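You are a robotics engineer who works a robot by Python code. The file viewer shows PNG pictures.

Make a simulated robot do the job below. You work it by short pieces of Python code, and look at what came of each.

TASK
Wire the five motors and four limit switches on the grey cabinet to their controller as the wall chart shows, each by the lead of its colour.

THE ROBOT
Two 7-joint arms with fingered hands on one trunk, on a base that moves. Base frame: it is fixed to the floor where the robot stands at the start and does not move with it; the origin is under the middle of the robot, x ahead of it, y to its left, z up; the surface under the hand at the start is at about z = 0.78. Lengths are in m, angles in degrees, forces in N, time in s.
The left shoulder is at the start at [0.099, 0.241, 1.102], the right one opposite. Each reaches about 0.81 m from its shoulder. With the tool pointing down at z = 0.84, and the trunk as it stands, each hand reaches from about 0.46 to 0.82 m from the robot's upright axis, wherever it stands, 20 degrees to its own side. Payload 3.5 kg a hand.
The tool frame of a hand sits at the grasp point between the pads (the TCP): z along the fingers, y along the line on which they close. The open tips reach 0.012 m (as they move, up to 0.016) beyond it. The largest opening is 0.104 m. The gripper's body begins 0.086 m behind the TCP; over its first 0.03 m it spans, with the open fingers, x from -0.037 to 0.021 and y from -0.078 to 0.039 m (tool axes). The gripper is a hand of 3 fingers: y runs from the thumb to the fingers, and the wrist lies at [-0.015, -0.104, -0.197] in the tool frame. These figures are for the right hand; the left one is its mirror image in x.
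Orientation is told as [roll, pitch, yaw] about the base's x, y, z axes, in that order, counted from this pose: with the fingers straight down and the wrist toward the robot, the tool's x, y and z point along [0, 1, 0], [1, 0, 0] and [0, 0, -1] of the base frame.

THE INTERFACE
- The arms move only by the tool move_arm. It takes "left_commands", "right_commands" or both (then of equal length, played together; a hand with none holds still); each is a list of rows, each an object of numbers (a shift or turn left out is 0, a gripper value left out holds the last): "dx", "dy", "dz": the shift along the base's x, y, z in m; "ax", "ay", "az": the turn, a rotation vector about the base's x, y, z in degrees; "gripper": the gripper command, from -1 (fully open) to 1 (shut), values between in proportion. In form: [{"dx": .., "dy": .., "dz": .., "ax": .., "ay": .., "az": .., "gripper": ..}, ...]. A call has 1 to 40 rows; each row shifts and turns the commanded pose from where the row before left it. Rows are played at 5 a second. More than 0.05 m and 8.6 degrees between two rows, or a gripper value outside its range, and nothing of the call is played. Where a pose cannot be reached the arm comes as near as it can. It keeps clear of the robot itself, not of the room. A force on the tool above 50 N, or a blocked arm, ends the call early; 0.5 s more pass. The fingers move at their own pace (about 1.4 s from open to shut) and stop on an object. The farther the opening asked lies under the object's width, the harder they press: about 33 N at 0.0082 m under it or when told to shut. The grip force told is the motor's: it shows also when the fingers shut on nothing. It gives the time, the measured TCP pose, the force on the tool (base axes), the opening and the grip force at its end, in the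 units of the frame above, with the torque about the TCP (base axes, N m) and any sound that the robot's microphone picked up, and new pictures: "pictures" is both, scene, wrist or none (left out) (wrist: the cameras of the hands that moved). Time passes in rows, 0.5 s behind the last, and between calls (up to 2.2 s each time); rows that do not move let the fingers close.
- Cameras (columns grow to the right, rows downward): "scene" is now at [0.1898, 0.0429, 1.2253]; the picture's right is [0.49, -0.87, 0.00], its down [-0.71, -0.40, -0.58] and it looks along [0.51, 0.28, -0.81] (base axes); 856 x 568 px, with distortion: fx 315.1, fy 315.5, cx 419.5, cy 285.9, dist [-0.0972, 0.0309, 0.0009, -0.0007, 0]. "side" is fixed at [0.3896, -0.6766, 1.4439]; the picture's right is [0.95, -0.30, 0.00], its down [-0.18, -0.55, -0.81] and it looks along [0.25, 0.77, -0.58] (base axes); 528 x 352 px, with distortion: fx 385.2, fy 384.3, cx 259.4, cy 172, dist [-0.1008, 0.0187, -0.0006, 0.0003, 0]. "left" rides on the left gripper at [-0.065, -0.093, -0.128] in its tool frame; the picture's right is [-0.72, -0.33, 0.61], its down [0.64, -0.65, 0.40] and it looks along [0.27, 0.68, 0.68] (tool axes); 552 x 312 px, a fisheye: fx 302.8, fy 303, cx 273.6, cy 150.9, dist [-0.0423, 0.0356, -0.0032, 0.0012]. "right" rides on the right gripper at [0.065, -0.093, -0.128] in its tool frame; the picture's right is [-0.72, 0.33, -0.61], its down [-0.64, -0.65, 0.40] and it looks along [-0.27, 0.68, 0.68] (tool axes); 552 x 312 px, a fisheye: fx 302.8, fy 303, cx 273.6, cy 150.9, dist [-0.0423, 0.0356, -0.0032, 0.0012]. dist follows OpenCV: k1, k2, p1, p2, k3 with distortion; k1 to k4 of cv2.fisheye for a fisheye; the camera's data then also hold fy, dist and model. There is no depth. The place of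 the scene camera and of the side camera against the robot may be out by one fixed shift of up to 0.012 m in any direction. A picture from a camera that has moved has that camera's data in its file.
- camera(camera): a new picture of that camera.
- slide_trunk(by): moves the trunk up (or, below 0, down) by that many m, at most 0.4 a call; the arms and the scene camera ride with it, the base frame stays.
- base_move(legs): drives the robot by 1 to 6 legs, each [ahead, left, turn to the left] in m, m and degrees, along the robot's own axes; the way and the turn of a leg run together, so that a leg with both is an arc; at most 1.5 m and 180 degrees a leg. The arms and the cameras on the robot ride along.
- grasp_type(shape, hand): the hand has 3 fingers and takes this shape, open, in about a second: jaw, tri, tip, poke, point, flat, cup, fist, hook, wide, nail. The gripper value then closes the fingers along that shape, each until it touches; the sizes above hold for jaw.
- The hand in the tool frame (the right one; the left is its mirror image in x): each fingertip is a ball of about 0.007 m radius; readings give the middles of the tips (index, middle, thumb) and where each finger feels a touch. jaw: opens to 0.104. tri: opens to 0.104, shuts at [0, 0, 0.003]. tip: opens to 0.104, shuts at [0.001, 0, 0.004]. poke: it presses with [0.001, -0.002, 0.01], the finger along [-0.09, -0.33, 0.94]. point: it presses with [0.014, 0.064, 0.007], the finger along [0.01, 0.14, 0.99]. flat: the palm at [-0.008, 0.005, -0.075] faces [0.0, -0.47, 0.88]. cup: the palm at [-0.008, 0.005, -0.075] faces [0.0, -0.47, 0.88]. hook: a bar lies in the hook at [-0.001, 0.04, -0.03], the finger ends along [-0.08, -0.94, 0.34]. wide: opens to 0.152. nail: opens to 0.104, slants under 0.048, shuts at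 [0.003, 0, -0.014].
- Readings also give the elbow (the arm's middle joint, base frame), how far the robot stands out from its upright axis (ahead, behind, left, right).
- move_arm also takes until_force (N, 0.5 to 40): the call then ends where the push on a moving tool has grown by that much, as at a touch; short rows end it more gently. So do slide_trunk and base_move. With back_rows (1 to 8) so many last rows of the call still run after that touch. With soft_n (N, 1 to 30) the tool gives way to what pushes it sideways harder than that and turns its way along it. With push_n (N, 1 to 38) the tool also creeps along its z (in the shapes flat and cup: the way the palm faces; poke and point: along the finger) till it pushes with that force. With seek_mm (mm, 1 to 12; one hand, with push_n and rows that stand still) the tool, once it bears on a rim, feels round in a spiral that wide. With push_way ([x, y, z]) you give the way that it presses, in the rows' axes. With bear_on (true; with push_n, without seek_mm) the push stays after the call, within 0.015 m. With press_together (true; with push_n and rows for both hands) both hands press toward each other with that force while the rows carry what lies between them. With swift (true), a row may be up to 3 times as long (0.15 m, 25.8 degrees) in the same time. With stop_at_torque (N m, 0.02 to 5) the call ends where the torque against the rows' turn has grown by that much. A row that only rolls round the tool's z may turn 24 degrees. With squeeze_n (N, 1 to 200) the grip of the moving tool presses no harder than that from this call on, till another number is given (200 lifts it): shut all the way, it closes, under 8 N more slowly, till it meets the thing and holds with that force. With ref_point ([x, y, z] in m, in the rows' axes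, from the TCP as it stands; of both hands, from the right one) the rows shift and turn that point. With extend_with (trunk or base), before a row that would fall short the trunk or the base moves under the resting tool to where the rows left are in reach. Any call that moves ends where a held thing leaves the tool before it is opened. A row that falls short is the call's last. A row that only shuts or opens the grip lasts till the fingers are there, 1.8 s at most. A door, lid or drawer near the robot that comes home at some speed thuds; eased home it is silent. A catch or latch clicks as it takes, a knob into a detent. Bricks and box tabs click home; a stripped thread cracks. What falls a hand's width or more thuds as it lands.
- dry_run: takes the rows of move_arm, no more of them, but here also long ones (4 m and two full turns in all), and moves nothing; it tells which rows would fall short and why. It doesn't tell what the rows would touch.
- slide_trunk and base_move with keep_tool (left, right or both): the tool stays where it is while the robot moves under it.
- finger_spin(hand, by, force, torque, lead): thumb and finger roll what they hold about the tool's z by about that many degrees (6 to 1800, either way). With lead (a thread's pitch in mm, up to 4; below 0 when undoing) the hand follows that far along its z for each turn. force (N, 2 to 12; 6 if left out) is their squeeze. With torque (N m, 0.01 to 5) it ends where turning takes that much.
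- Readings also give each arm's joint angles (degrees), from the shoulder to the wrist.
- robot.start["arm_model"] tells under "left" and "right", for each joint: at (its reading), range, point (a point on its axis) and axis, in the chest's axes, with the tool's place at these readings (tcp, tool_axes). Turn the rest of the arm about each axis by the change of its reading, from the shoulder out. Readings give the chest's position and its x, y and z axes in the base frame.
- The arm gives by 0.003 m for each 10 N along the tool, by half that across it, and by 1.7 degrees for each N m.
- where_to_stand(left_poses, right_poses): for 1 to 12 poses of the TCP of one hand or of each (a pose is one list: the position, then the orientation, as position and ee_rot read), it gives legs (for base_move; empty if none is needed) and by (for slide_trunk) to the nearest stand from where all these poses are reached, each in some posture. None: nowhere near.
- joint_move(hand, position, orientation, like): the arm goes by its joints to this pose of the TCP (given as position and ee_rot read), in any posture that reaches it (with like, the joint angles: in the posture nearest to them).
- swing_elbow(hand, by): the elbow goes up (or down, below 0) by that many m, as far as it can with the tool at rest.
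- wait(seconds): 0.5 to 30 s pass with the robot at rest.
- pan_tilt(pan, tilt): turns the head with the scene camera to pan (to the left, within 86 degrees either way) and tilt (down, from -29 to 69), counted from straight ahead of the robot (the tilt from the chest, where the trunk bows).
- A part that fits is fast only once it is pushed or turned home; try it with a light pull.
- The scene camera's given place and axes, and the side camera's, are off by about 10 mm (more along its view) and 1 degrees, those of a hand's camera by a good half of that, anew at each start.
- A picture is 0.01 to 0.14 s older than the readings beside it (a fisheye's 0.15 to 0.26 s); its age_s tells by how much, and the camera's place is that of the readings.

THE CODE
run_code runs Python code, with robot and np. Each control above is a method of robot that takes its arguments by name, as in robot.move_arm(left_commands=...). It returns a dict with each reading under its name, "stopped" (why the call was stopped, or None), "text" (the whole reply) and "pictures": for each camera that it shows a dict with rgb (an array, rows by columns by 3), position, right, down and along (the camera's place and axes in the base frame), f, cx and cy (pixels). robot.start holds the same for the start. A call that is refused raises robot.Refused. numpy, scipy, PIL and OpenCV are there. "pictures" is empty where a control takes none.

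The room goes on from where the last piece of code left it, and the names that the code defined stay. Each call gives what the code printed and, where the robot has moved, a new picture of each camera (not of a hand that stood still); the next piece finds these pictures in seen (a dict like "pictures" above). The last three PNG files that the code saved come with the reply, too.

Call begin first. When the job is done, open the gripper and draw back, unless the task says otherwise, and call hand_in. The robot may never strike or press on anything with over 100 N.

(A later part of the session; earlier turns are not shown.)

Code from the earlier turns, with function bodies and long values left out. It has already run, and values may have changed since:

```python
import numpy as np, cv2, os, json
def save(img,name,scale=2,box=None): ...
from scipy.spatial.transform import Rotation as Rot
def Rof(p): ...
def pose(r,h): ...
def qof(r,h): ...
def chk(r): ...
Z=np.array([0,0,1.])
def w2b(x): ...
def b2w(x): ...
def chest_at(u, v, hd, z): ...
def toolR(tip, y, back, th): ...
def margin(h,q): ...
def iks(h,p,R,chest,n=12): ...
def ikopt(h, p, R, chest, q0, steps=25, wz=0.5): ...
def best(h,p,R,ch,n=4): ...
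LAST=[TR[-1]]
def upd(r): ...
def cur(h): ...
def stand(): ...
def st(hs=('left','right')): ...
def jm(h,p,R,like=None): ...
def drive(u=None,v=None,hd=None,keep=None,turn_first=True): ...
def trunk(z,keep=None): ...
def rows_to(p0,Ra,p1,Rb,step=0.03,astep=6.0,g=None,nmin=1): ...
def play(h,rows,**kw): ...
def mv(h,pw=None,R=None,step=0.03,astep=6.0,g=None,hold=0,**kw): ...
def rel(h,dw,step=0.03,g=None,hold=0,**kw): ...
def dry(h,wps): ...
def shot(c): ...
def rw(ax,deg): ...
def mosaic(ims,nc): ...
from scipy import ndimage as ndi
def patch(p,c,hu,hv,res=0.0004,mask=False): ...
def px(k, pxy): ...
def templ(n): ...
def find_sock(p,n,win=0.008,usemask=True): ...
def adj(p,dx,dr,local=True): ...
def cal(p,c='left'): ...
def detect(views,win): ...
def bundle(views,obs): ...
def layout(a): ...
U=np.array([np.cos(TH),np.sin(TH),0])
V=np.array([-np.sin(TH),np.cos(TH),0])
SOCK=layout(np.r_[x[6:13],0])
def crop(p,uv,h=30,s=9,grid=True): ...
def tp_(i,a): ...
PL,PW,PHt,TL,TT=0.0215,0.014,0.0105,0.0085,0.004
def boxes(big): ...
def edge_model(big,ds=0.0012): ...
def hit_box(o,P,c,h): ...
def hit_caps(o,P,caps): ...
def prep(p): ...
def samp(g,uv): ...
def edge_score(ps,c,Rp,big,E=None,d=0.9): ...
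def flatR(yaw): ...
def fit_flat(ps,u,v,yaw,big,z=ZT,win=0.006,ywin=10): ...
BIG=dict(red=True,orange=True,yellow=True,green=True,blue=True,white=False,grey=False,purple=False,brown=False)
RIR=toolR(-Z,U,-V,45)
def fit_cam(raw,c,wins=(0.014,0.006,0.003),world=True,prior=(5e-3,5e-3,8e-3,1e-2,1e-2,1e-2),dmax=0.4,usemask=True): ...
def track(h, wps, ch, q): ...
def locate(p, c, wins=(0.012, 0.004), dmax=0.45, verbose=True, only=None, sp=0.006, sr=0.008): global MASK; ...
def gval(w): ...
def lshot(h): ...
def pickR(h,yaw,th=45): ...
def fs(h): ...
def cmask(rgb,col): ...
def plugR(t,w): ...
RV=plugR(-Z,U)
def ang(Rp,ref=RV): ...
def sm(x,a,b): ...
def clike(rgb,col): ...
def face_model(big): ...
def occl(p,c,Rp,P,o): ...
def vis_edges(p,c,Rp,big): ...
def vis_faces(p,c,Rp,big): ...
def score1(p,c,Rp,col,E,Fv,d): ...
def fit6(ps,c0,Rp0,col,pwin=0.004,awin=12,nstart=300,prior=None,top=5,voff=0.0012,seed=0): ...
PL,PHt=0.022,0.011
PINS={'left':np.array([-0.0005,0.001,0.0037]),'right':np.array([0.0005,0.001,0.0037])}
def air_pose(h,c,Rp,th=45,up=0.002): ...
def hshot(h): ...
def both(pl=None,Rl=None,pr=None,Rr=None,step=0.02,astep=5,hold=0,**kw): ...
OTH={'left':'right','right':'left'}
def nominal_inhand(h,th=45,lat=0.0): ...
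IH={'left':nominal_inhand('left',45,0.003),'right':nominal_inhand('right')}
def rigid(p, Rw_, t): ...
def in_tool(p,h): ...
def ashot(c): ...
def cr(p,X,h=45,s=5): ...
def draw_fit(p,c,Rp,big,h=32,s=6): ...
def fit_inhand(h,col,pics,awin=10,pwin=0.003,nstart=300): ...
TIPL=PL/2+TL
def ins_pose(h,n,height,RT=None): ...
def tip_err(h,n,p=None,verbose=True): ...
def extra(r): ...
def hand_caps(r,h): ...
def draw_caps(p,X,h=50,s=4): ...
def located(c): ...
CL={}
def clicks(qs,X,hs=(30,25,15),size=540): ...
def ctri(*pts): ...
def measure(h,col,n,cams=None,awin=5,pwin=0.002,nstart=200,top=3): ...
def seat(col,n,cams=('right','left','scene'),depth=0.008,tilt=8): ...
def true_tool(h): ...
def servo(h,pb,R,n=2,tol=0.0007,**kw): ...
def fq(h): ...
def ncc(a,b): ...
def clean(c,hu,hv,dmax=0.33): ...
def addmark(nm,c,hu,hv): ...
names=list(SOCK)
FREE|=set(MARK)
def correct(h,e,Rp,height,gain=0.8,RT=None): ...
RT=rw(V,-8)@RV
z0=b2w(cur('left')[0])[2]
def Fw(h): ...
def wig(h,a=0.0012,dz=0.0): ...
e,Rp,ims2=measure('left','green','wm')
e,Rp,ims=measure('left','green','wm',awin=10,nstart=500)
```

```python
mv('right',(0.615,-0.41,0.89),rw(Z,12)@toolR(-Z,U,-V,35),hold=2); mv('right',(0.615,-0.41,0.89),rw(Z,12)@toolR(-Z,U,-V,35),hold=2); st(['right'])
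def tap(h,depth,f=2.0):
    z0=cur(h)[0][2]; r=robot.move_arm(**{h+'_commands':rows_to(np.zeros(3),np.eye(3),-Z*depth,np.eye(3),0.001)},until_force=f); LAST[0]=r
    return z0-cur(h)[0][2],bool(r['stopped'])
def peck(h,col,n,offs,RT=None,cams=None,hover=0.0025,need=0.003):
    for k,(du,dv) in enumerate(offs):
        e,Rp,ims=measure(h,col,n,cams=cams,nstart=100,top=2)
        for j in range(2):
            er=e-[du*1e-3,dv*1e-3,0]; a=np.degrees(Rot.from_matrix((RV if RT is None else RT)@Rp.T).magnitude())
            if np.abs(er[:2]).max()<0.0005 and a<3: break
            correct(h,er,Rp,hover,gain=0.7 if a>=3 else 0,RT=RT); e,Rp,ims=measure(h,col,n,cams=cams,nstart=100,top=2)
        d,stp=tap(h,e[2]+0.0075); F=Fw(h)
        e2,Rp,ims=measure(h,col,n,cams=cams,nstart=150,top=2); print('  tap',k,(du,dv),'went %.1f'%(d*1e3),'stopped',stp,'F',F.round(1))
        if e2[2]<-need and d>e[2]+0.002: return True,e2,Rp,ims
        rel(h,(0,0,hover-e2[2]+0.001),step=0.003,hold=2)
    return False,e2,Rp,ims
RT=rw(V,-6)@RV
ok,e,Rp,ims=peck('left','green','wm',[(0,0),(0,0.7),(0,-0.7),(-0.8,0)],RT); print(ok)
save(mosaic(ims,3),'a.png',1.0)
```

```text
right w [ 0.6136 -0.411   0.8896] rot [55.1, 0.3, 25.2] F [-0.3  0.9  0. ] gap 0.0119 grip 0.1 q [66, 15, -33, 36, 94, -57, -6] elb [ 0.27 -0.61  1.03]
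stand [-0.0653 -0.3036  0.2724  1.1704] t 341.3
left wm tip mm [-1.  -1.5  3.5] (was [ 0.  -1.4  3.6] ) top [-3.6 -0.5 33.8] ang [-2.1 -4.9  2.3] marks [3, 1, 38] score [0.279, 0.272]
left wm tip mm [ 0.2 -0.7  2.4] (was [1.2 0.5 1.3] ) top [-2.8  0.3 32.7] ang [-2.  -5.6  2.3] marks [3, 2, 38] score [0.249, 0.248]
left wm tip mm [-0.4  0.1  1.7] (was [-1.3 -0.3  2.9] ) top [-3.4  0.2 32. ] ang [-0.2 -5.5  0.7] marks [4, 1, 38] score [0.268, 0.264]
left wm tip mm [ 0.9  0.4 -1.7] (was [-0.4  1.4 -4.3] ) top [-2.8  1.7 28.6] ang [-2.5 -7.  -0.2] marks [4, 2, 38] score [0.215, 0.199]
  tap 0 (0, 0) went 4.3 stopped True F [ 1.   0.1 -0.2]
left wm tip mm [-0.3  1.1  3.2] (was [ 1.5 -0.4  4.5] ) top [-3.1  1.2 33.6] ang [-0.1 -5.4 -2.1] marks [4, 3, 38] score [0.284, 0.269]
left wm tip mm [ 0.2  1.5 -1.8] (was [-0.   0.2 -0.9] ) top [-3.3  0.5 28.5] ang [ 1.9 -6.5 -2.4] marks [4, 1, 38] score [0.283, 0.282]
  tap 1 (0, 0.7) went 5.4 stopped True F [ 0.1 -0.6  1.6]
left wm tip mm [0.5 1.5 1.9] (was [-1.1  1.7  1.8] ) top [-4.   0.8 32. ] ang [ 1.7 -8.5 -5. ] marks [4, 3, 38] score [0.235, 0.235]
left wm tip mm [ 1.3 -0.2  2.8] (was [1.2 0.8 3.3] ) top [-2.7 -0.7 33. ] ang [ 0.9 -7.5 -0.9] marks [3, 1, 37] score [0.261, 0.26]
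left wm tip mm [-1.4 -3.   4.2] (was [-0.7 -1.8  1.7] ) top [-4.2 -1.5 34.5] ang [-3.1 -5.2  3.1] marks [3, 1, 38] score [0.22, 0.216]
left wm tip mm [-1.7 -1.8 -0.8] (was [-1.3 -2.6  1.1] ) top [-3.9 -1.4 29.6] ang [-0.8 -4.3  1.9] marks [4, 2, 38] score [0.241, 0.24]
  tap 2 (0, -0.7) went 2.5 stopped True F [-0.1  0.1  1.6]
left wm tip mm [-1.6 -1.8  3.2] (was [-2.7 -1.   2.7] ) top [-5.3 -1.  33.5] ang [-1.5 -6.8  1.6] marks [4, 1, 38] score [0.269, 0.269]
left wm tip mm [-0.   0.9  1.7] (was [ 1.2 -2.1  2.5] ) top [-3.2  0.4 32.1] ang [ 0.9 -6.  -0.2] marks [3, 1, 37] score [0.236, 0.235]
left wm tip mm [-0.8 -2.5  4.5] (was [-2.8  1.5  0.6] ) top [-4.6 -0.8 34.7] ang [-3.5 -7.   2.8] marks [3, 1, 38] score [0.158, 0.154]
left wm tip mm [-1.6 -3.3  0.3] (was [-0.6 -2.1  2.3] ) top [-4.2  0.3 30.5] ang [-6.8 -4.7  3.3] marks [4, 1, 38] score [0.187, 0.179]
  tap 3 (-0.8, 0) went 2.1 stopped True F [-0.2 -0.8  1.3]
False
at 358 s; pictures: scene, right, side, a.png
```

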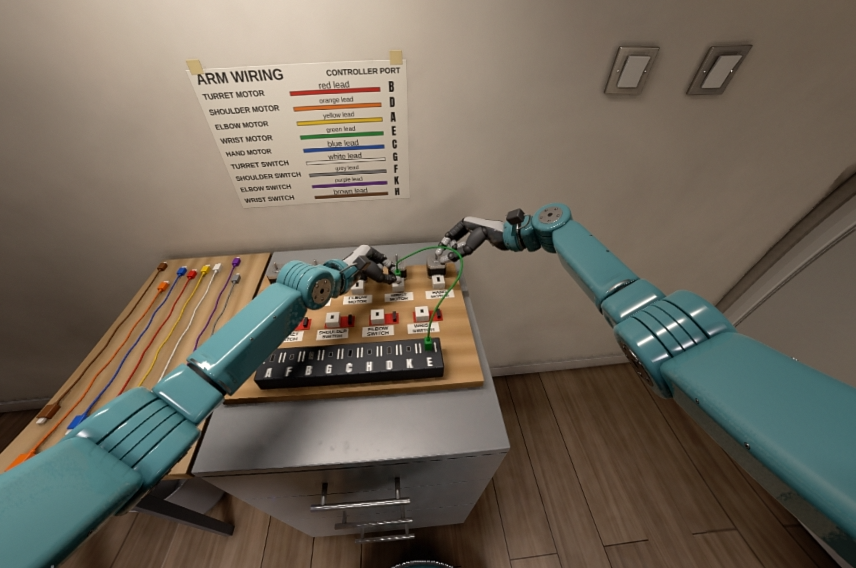

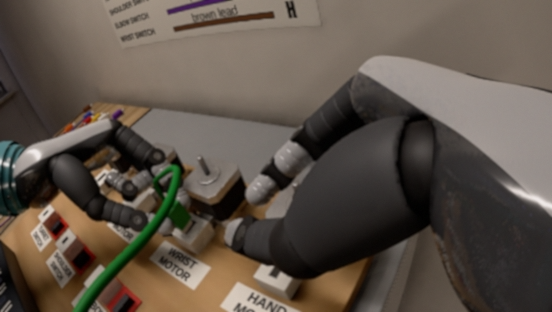

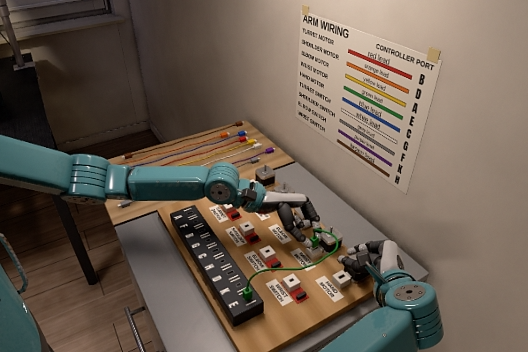

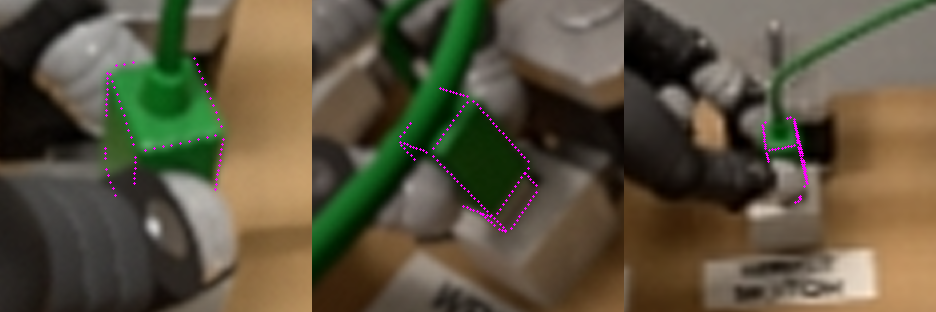

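```python
rel('left',(0,0,0.004),step=0.002,hold=2)
def gcent(h,col):
    p=shot(h); x0=262 if h=='left' else 225
    L=clike(p['rgb'][186:225,x0:x0+60],col); return np.array(ndi.center_of_mass(L))[::-1].round(1)
for sq in(10,6,4):
    play('left',[{'gripper':1.0}],squeeze_n=sq); out=[]
    for i in range(8):
        r=upd(robot.wait(seconds=0.6)); out.append((gcent('left','green').tolist(),r['left_grasp_force'],r['left_fingertips'][0][0],r['left_fingertips'][2][0]))
    print(sq,out)
```

```text
10 [([25.5, 15.7], 4.9, -0.0002, -0.0002), ([25.5, 15.7], 4.3, -0.0002, -0.0002), ([25.5, 15.7], 4.6, -0.0002, -0.0002), ([25.5, 15.7], 4.9, -0.0002, -0.0002), ([25.5, 15.7], 4.7, -0.0002, -0.0002), ([25.5, 15.7], 4.6, -0.0002, -0.0002), ([25.5, 15.7], 5.0, -0.0002, -0.0002), ([25.5, 15.7], 4.0, -0.0002, -0.0002)]
6 [([25.4, 15.1], 2.6, -0.0003, -0.0002), ([25.4, 15.2], 2.9, -0.0003, -0.0002), ([25.5, 15.1], 3.0, -0.0003, -0.0002), ([25.5, 15.1], 2.5, -0.0003, -0.0002), ([25.5, 15.1], 2.6, -0.0003, -0.0002), ([25.4, 15.4], 2.9, -0.0003, -0.0002), ([25.4, 15.4], 3.0, -0.0003, -0.0002), ([25.4, 15.4], 2.6, -0.0003, -0.0002)]
4 [([25.4, 15.4], 2.8, -0.0003, -0.0002), ([25.4, 15.4], 3.3, -0.0003, -0.0002), ([25.3, 15.4], 3.3, -0.0003, -0.0002), ([25.3, 15.4], 3.0, -0.0003, -0.0002), ([25.3, 15.4], 3.1, -0.0003, -0.0002), ([25.4, 15.4], 3.2, -0.0003, -0.0002), ([25.3, 15.4], 3.1, -0.0003, -0.0002), ([25.3, 15.4], 3.4, -0.0003, -0.0002)]
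at 374 s; pictures: scene, left, side
```

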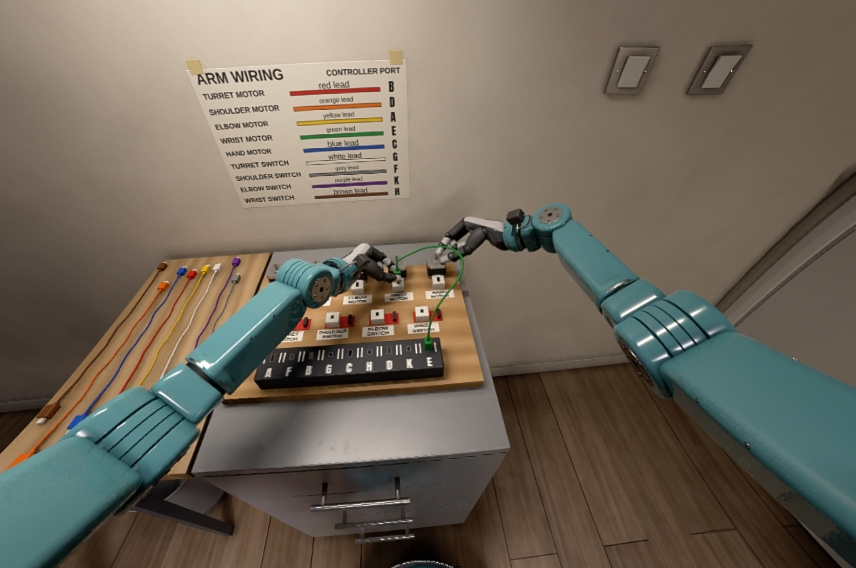

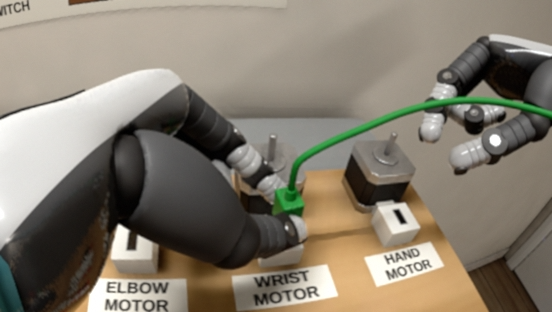

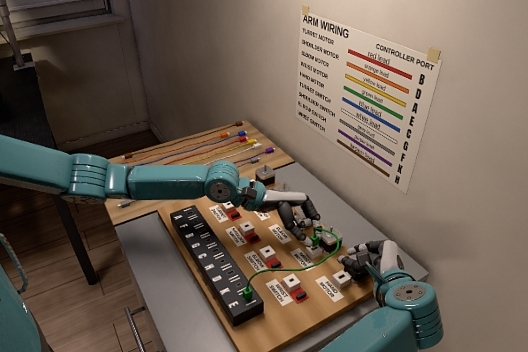

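```python
play('left',[{'gripper':1.0}],squeeze_n=10)
rel('left',(0,0,0.012),step=0.004,hold=1)
X=w2b(SOCK['wm']+[0,0,0.012]); ims=[]
WP=[((0.585,-0.40,0.885),RIR),((0.575,-0.375,0.895),rw(U,-15)@RIR),((0.60,-0.44,0.885),rw(Z,10)@toolR(-Z,U,-V,30)),((0.585,-0.43,0.88),rw(V,-15)@RIR)]
print(dry('right',WP)['text'][:300])
for pw,R in WP:
    mv('right',pw,R,hold=3); q=located('right'); ims.append(cr(q,X,45,4))
save(mosaic(ims,4),'a.png',1)
```

```text
every row is in reach
right fingertips at the last pose, as now bent (base frame): [[0.68, -0.278, 0.881], [0.667, -0.325, 0.905], [0.655, -0.285, 0.874]]
locate right 8 shift mm [ 0.6  1.1 -1.4] rot deg [-0.15  0.06  0.05] cost 3.2
locate right 8 shift mm [1.5 1.9 0.6] rot deg [-0.09  0.02  0.09] cost 3.5
locate right 6 shift mm [0.9 0.7 0.4] rot deg [0.   0.02 0.3 ] cost 2.4
locate right 4 shift mm [ 0.9  1.8 -0.2] rot deg [-0.06 -0.    0.13] cost 1.4
at 382 s; pictures: scene, right, left, side, a.png
```

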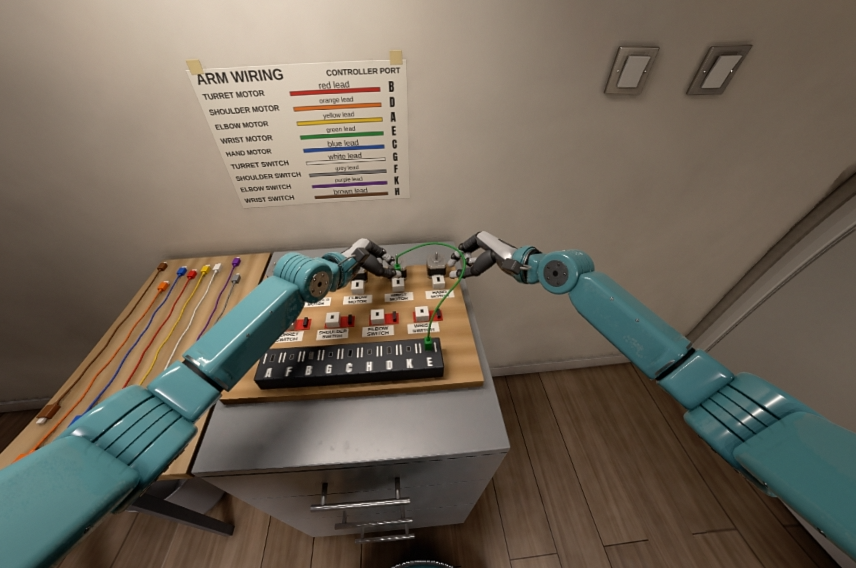

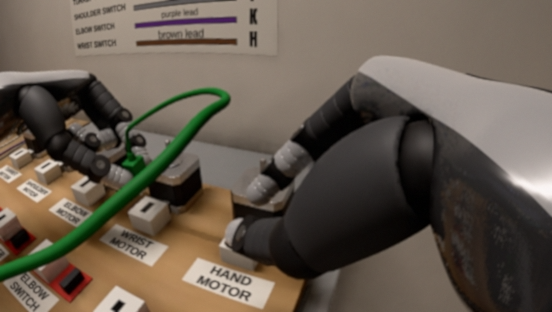

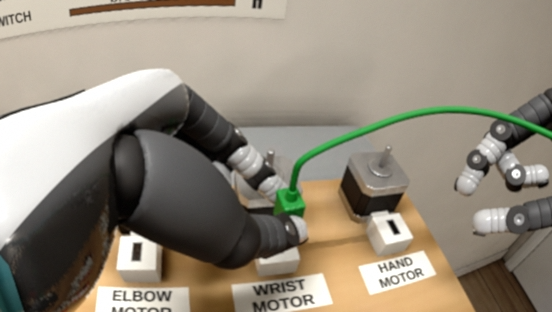

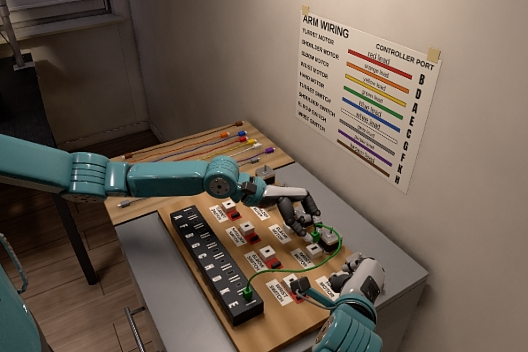

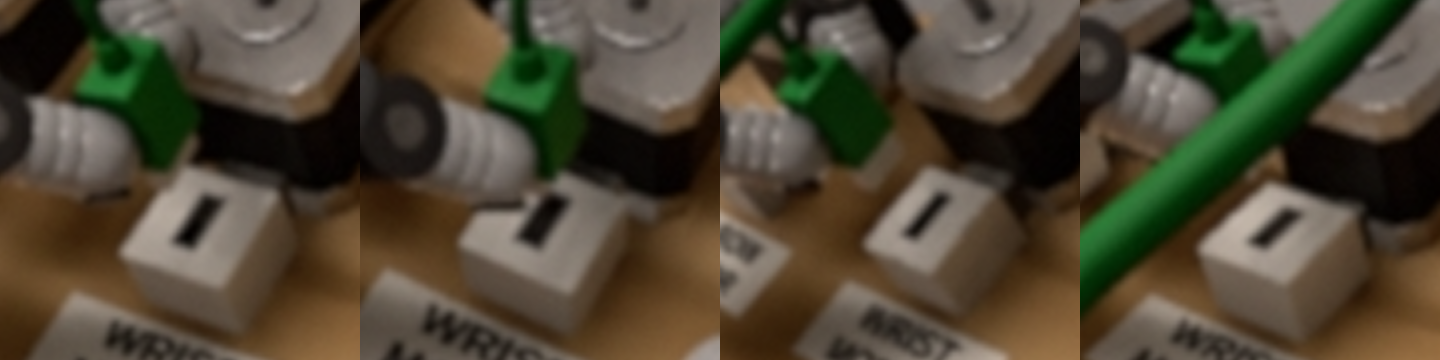

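```python
FIX={}
def loc0(p,c): return locate(p,c,wins=(0.006,0.003),dmax=0.7 if c=='scene' else 0.36,verbose=False,only=[m for m in names if m in FREE],sp=0.002,sr=0.003)
def fixcam(c):
    p=ashot(c); q,x,k=loc0(p,c); FIX[c]=(p['position'].copy(),Rof(p),q); print('fix',c,k,(b2w(x[:3])*1e3).round(1))
def lpic(c):
    p=ashot(c)
    if c in FIX and np.linalg.norm(FIX[c][0]-p['position'])<0.0004 and np.abs(FIX[c][1]-Rof(p)).max()<0.002:
        q=dict(p); q.update({k:FIX[c][2][k] for k in('position','right','down','along')}); return p,q,-1
    q,x,k=loc0(p,c); return p,q,k
def measure(h,col,n,cams=None,awin=5,pwin=0.002,nstart=200,top=3,verbose=True):
    cams=cams or [h,OTH[h],'scene']; qs=[]; ks=[]
    for c in cams:
        p,q,k=lpic(c); D=Rof(q)@Rof(p).T
        if c==h:
            tp,tR=pose(p['rd'],h); tp=q['position']+D@(tp-p['position']); tR=D@tR
            caps=[(q['position']+D@(a-p['position']),q['position']+D@(b-p['position']),r_) for a,b,r_ in hand_caps(p['rd'],h)]+hand_caps(p['rd'],OTH[h])
        q['caps']=caps; qs.append(q); ks.append(k)
    c0=tp+tR@IH[h][0]; Rp0=tR@IH[h][1]
    pr=lambda cc,RR: np.sum(((cc-c0)/0.003)**2)+(np.degrees(Rot.from_matrix(RR@Rp0.T).magnitude())/4)**2
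    order=[1,0,2] if len(qs)==3 else list(range(len(qs)))   # the fixed watcher is the anchor
    c,Rp,cs,res=fit6([qs[i] for i in order],c0,Rp0,col,pwin=pwin,awin=awin,nstart=nstart,top=top,voff=0.0004,prior=pr); cs=[cs[order.index(i)] for i in range(len(qs))]
    e=b2w(c+Rp[:,0]*TIPL)-SOCK[n]; e0=b2w(c0+Rp0[:,0]*TIPL)-SOCK[n]
    if verbose: print(h,n,'tip',(e*1000).round(1),'was',(e0*1000).round(1),'top',((b2w(c-Rp[:,0]*PL/2)-SOCK[n])*1000).round(1),'ang',ang(Rp),ks,res[0][0])
    IH[h]=(tR.T@(c-tp),tR.T@Rp); CL['qs']=qs
    return e,Rp,[draw_fit(p,c_,Rp,BIG[col],39,4) for p,c_ in zip(qs,cs)]
TT=0.0045; EM={b:edge_model(b) for b in(True,False)}; FM={b:face_model(b) for b in(True,False)}
mv('right',*WP[2],hold=3); upd(robot.wait(seconds=1)); fixcam('right')
RT=rw(V,-7)@RV
e,Rp,ims=measure('left','green','wm',awin=8,nstart=400)
correct('left',e,Rp,0.003,RT=RT)
for j in range(4):
    e,Rp,ims=measure('left','green','wm')
    if np.abs(e[:2]).max()<0.0005: break
    rel('left',(-0.8*e[0],-0.8*e[1],0.0025-e[2]),hold=3)
d,s_=tap('left',0.010); print(d,s_); fs('left')
e,Rp,ims2=measure('left','green','wm')
save(mosaic(ims+ims2,3),'a.png',1.0)
```

```text
fix right 6 [0.6 2.2 0.4]
left wm tip [-1.6 -1.8 18.7] was [-0.5 -4.9 19.8] top [-4.7 -1.1 49. ] ang [-1.4 -5.8  1.4] [3, -1, 40] 0.214
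left wm tip [0.1 1.6 2.4] was [-0.8  1.4  1.9] top [-3.2  1.1 32.8] ang [ 0.9 -6.3  0. ] [4, -1, 38] 0.19
left wm tip [-0.1 -0.1  3. ] was [0.7 1.9 2.9] top [-3.3  0.  33.4] ang [-0.5 -6.2  2.3] [3, -1, 38] 0.191
0.0031999999999999806 True
left p [ 0.6126 -0.3089  0.8426] F [-0.3  0.3  1.4] gap 0.0101 grip 5.5 tips [-0.0006, 0.0127, 0.0034] [-0.0008, -0.0134, 0.0037] touch [[-0.001, 0.0079, 0.004], None, [-0.0001, -0.0071, 0.0035]]
left wm tip [ 0.6 -0.9 -0.1] was [-1.1 -1.6 -0.6] top [-3.3 -0.1 30.2] ang [-1.7 -7.3  2.6] [4, -1, 37] 0.151
at 389 s; pictures: scene, right, left, side, a.png
```

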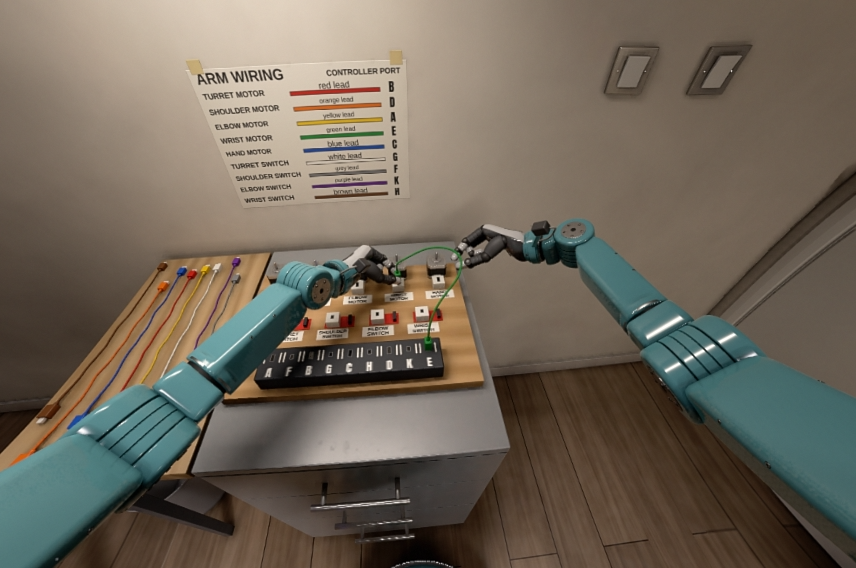

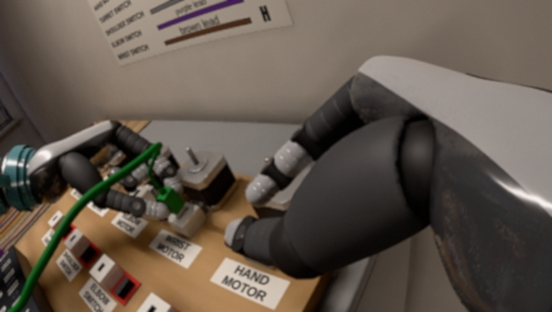

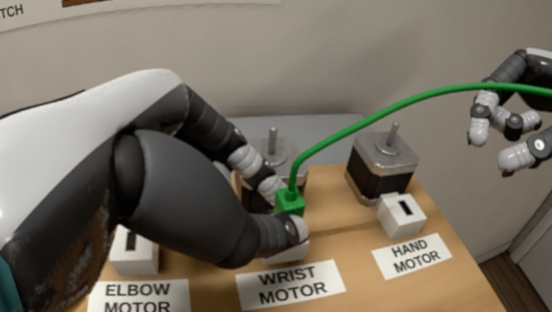

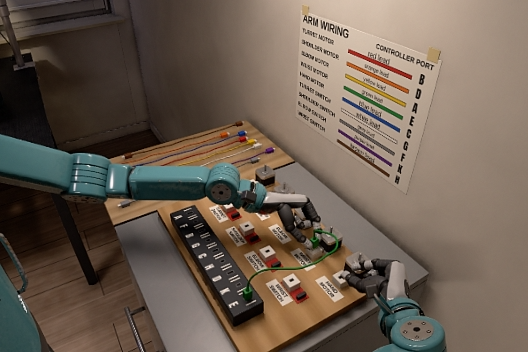

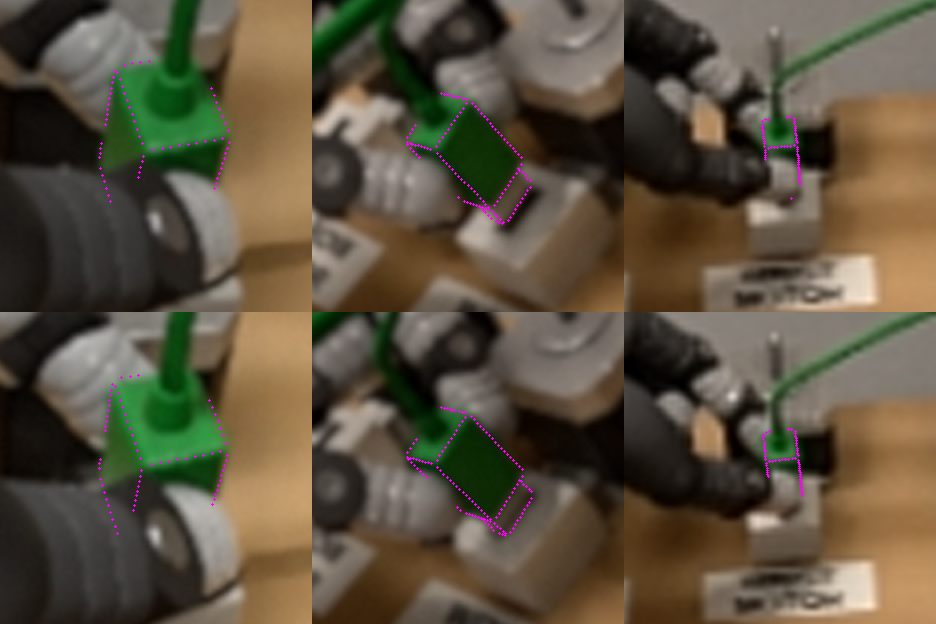

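```python
def attempt(h,col,n,du,dv,hover=0.002,f=2.0):
    for j in range(4):
        e,Rp,ims=measure(h,col,n,nstart=100,top=2); er=e-[du*1e-3,dv*1e-3,0]
        if np.abs(er[:2]).max()<0.0006 and e[2]>0.0008: break
        if e[2]<0.0008: rel(h,(0,0,hover+0.001-e[2]),step=0.003,hold=1); rel(h,(-0.8*er[0],-0.8*er[1],0),hold=3)
        else: rel(h,(-0.8*er[0],-0.8*er[1],min(0,hover-e[2])),hold=3)
    d,s_=tap(h,e[2]+0.007,f); print('tap %.1f'%(d*1e3),s_,Fw(h).round(1),LAST[0][h+'_touch'])
    return measure(h,col,n,nstart=100,top=2)
e,Rp,ims=attempt('left','green','wm',0,0.9)
if e[2]<-0.001:
    for i in range(4):
        rel('left',(-0.0002,0.0002,-0.001),hold=3); fs('left')
        if Fw('left')[2]>4.5: break
    e,Rp,ims=measure('left','green','wm')
save(mosaic(ims,3),'a.png',1.3)
```

```text
left wm tip [ 0.9 -1.1  0. ] was [ 0.6 -0.9 -0.1] top [-3.3 -0.1 30.2] ang [-2.3 -8.   3.2] [4, -1, 37] 0.153
left wm tip [-1.1  1.5  2.9] was [-0.6  0.9  2.9] top [-5.1  1.6 33.2] ang [-0.2 -7.6  1.9] [4, -1, 38] 0.176
left wm tip [-0.4  1.6  1.3] was [-0.1  0.8  3.2] top [-4.5  0.8 31.5] ang [ 1.5 -7.8  0.5] [4, -1, 38] 0.251
left wm tip [0.7 0.6 1.2] was [ 3.1 -2.1 -0.4] top [-2.8 -0.6 31.5] ang [ 2.2 -6.7  0.1] [3, -1, 38] 0.25
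tap 2.6 True [-0.4  0.2  1.6] [[-0.0011, 0.0089, 0.0049], None, [-0.0003, -0.0073, 0.0044]]
left wm tip [-0.   0.7 -0.9] was [-1.   5.1 -0.6] top [-3.   1.1 29.4] ang [-0.8 -5.6  2.5] [4, -1, 37] 0.228
at 395 s; pictures: scene, side, a.png
```

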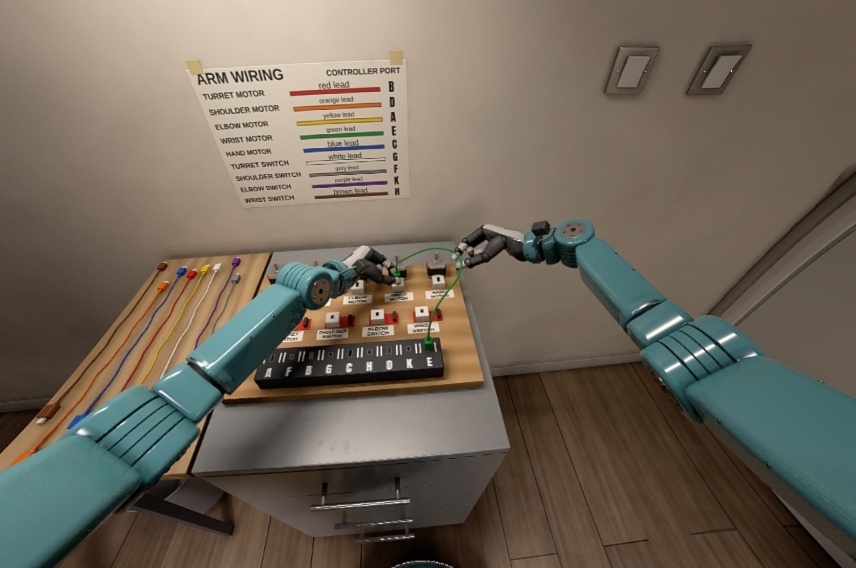

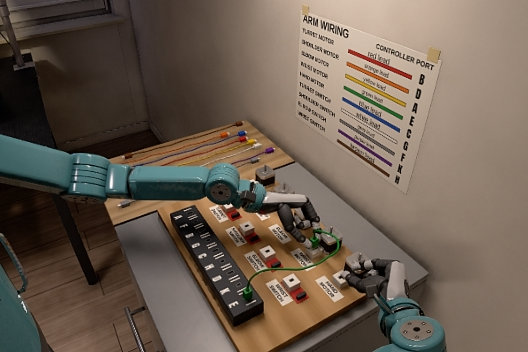

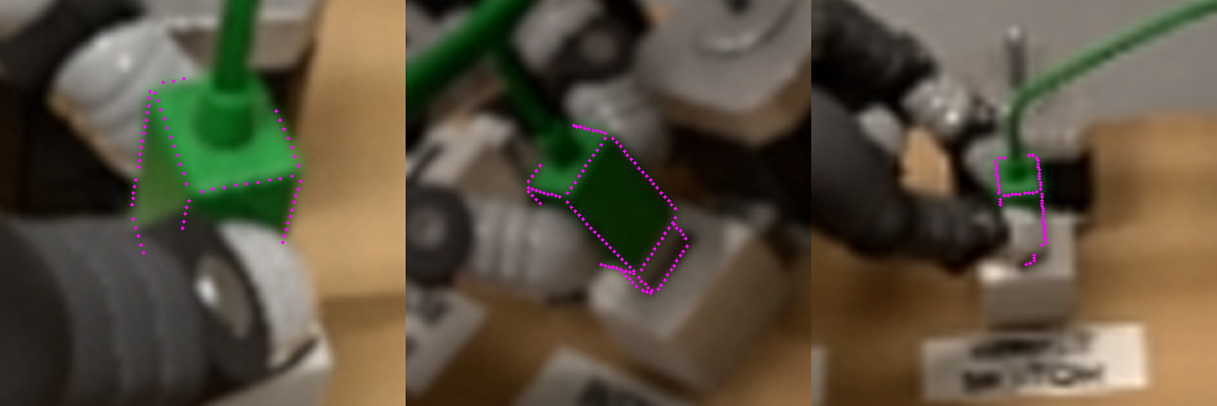

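```python
def turn_about(h,axis,deg,pt=None,dz=0.0,hold=1,astep=3):
    tp,tR=cur(h); c,Rq=IH[h]; a=tR@(c+Rq[:,0]*TIPL) if pt is None else pt
    D=rw(axis,deg); return play(h,rows_to(np.zeros(3),np.eye(3),a-D@a+Z*dz,D,0.004,astep)+[{'dx':0.}]*hold)
ax=-Rp[:,0]
rel('left',(0,0,-0.0007),hold=3); fq('left')
for dg in(-7,12,-12,12,-7):
    dz=-0.0008 if Fw('left')[2]<2.5 else 0
    turn_about('left',ax,dg,dz=dz,hold=3); fq('left')
e,Rp,ims=measure('left','green','wm',pwin=0.003); print(LAST[0]['left_touch'])
save(mosaic(ims,3),'a.png',1.3)
```

```text
[ 0.6132 -0.3072  0.8414] F [ 0.2 -0.   1.4] gap 0.0111 grip 4.3 x -0.0018 0.0 
[ 0.6135 -0.3067  0.8416] F [ 0.7 -0.   2.6] gap 0.01 grip 10.0 x -0.0018 -0.0008 
[ 0.6118 -0.3084  0.8403] F [0.6 0.7 2.5] gap 0.0115 grip 9.8 x -0.0018 -0.0008 
[ 0.6133 -0.3088  0.8403] F [0.9 0.1 3.6] gap 0.0116 grip 9.4 x -0.0018 -0.0008 
[ 0.612  -0.3084  0.8402] F [0.5 0.6 3.8] gap 0.0116 grip 10.2 x -0.0018 0.0003 
[ 0.6129 -0.3099  0.8397] F [0.4 0.4 1.6] gap 0.0129 grip 4.4 x -0.0018 -0.0005 
left wm tip [ 0.9  1.1 -2.1] was [-0.5 -1.6 -2.6] top [-3.8  0.4 28. ] ang [ 1.4 -8.7 -1.9] [4, -1, 38] 0.252
[[0.0002, 0.0083, 0.0034], None, [-0.0003, -0.0069, 0.0026]]
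at 404 s; pictures: scene, left, side, a.png
```

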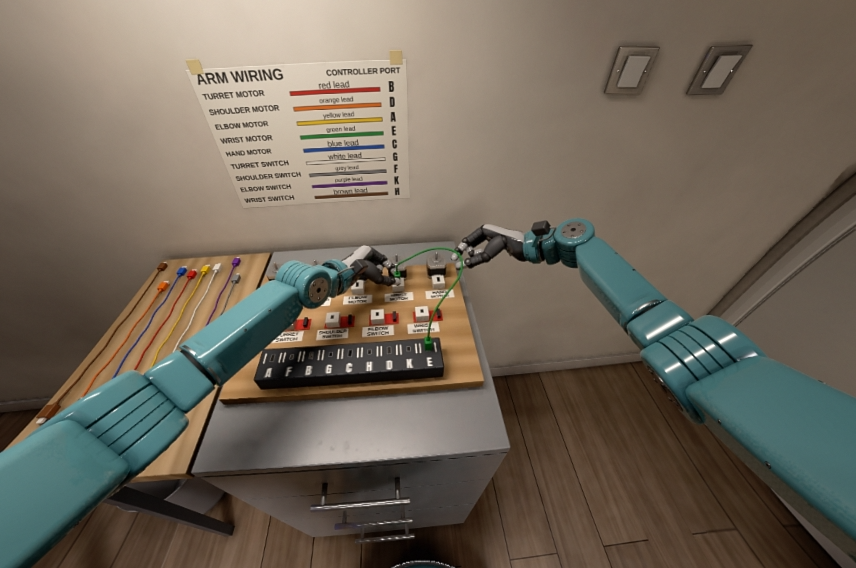

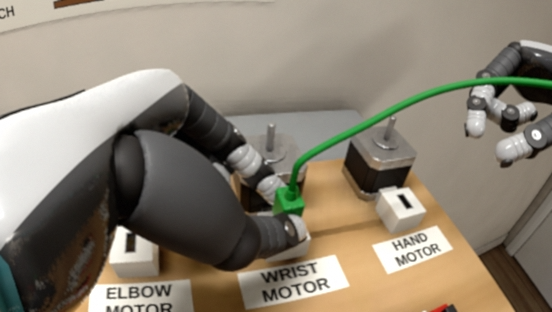

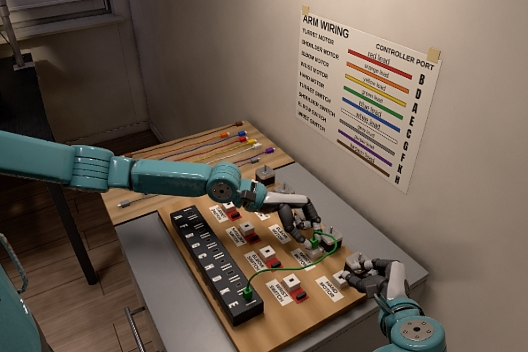

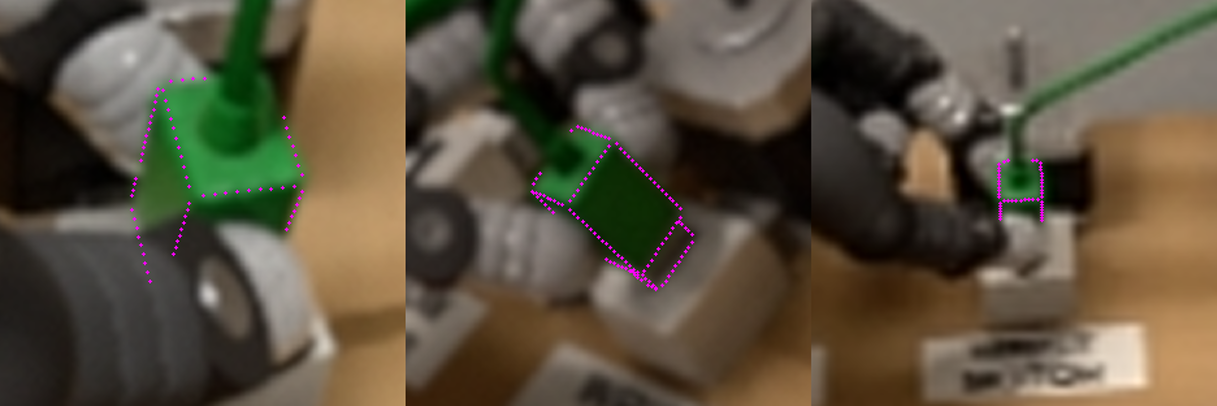

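```python
for axis,dg in((V,2),(V,2.5),(Z,5),(Z,-8),(Z,6),(U,3),(U,-5),(U,2)):
    dz=-0.001 if Fw('left')[2]<3 else 0
    turn_about('left',axis,dg,dz=dz,hold=3); fq('left')
e,Rp,ims=measure('left','green','wm',pwin=0.003); print(LAST[0]['left_touch'])
save(mosaic(ims,3),'a.png',1.3)
```

```text
[ 0.6131 -0.3082  0.84  ] F [-1.   0.5  3. ] gap 0.0112 grip 10.4 x -0.0017 -0.0004 
[ 0.6133 -0.3081  0.8415] F [-2.   1.4  5. ] gap 0.0102 grip 10.2 x -0.0017 0.0002 
[ 0.614  -0.3097  0.8415] F [-0.9  0.2  5.6] gap 0.0102 grip 10.5 x -0.0017 -0.0017 
[ 0.6147 -0.3076  0.8412] F [-4.   2.8  7. ] gap 0.0098 grip 9.9 x -0.0015 -0.0016 
[ 0.6128 -0.3086  0.8415] F [-0.8  0.   6.4] gap 0.01 grip 10.3 x -0.0013 -0.0014 
[ 0.6129 -0.3086  0.8412] F [-1.6  0.6  5.2] gap 0.01 grip 10.1 x -0.0013 -0.0014 
[ 0.6128 -0.3085  0.8415] F [-1.6 -0.3  6.3] gap 0.01 grip 10.2 x -0.0013 -0.0014 
[ 0.6127 -0.3086  0.8413] F [-0.7 -0.4  6.6] gap 0.01 grip 9.4 x -0.0013 -0.0014 
left wm tip [ 0.3 -0.1 -0.5] was [-0.6  1.1 -1. ] top [-2.9 -0.9 29.8] ang [ 1.5 -6.   1.1] [4, 2, 39] 0.219
[[-0.0009, 0.0083, 0.0035], None, [-0.0014, -0.0068, 0.003]]
at 413 s; pictures: scene, left, side, a.png
```

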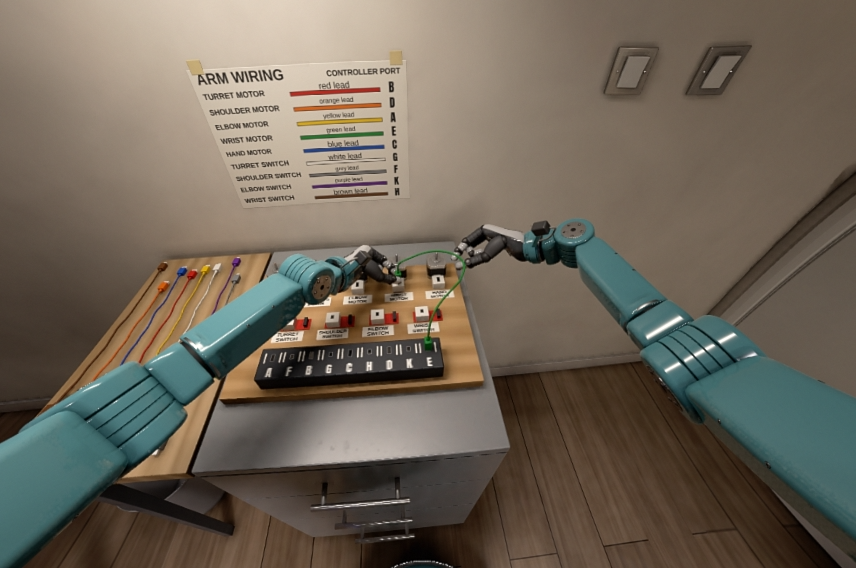

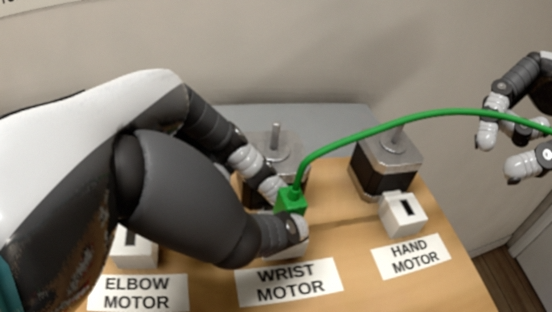

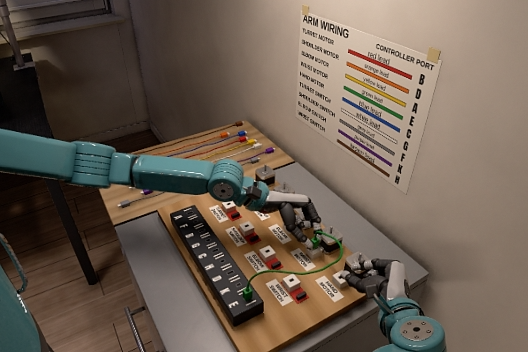

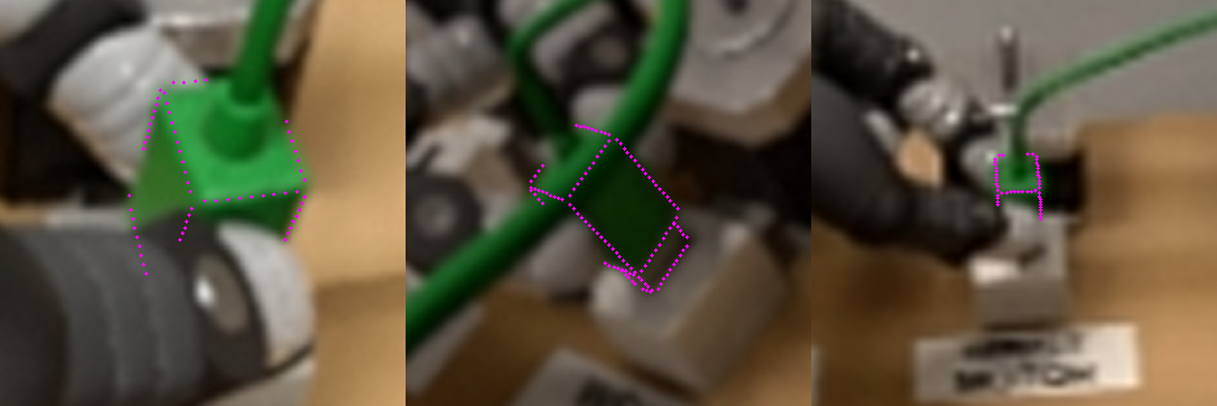

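```python
turn_about('left',V,-4.5,dz=0.001,hold=3); fq('left')
e,Rp,ims=measure('left','green','wm',pwin=0.003)
top=w2b(SOCK['wm']+e)-Rp[:,0]*(PL+TL)
neck=top-Rp[:,0]*0.010
Rn=rw(V,-6)@toolR(-Z,U,-V,40); pn=neck-Rn@PINS['right']
print(b2w(pn))
print(dry('right',[(b2w(pn)+[0,-0.06,0.02],Rn),(b2w(pn)+[0,-0.025,0.005],Rn),(b2w(pn),Rn)])['text'])
save(clicks(CL['qs'],neck,(45,36,18)),'a.png',1)
```

```text
[ 0.6123 -0.3077  0.8388] F [0.2 0.3 3.6] gap 0.0114 grip 10.0 x -0.0004 -0.0015 
left wm tip [ 1.3  0.3 -1.2] was [-0.   1.9 -3.4] top [-2.6  0.2 29.1] ang [ 0.  -7.4  2.2] [4, 5, 38] 0.08
[ 0.612  -0.3157  0.8618]
every row is in reach
right fingertips at the last pose, as now bent (base frame): [[0.678, -0.161, 0.862], [0.671, -0.209, 0.885], [0.653, -0.168, 0.859]]
at 415 s; pictures: scene, left, side, a.png
```

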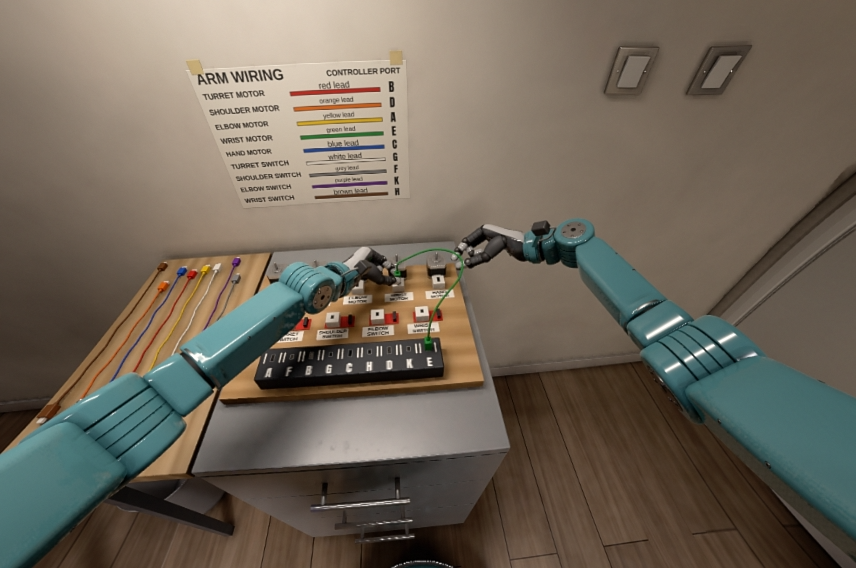

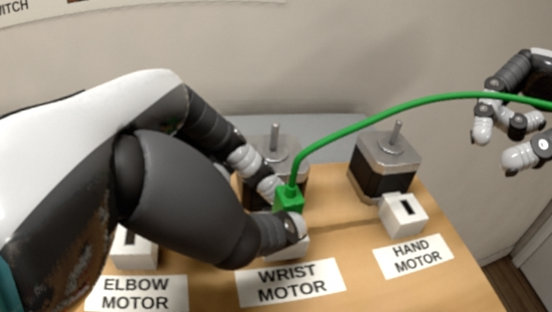

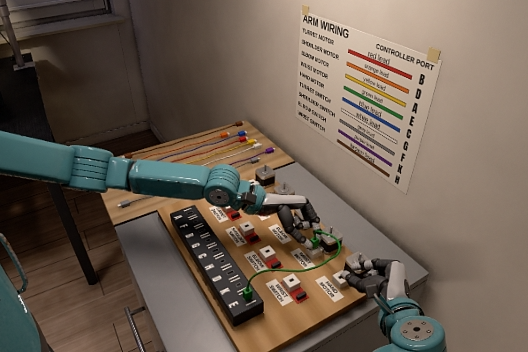

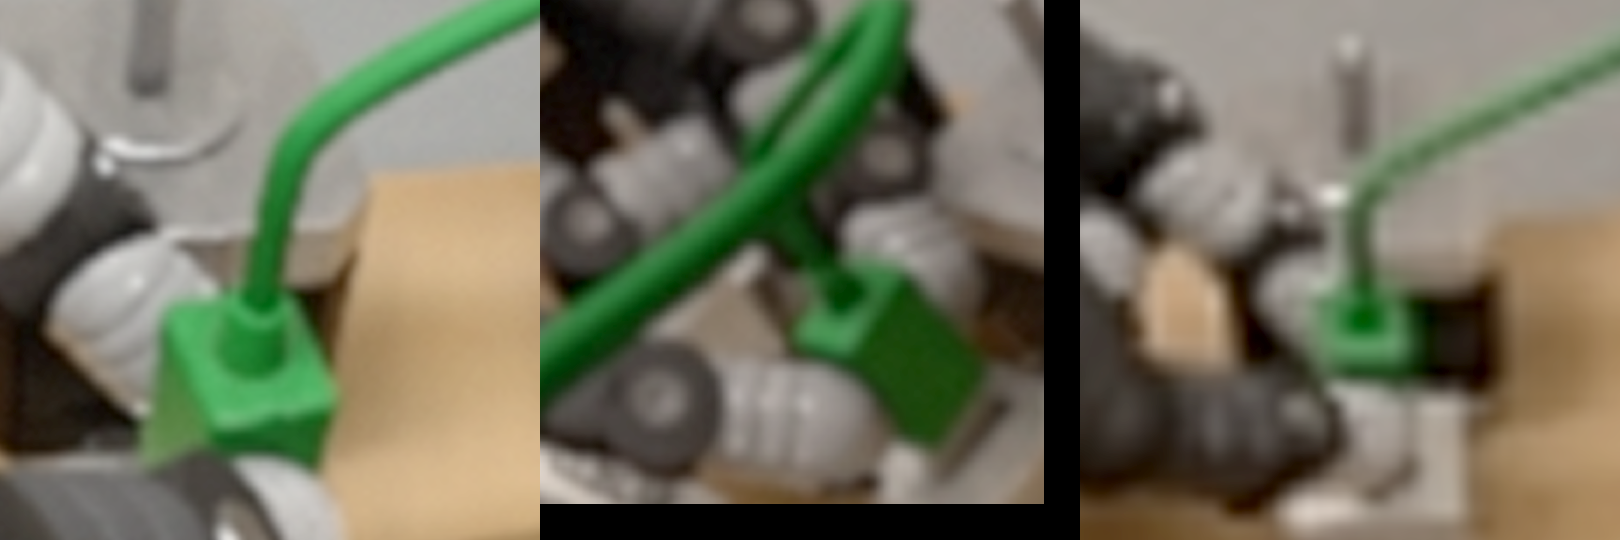

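```python
play('right',[{'gripper':gval(0.014)}])
mv('right',b2w(pn)+[0,-0.06,0.004],Rn,step=0.012,hold=2)
mv('right',b2w(pn)+[0,-0.022,0.002],Rn,step=0.008,until_force=3); fs('right'); fq('left')
qs=[lpic(c)[1] for c in('left','right','scene')]
print(b2w(true_tool('right')[0]-pn))
save(clicks(qs,neck,(54,54,27)),'a.png',1)
```

```text
right p [ 0.6136 -0.3366  0.8659] F [-0.1  0.   0.4] gap 0.013 grip 0.0 tips [0.0019, 0.0142, 0.0045] [0.0006, -0.015, 0.0034] touch None
[ 0.6121 -0.308   0.8388] F [ 0.1 -0.6  3.4] gap 0.0128 grip 10.0 x 0.0003 -0.0003 
[ 0.0009 -0.0211  0.004 ]
at 419 s; pictures: scene, right, side, a.png
```

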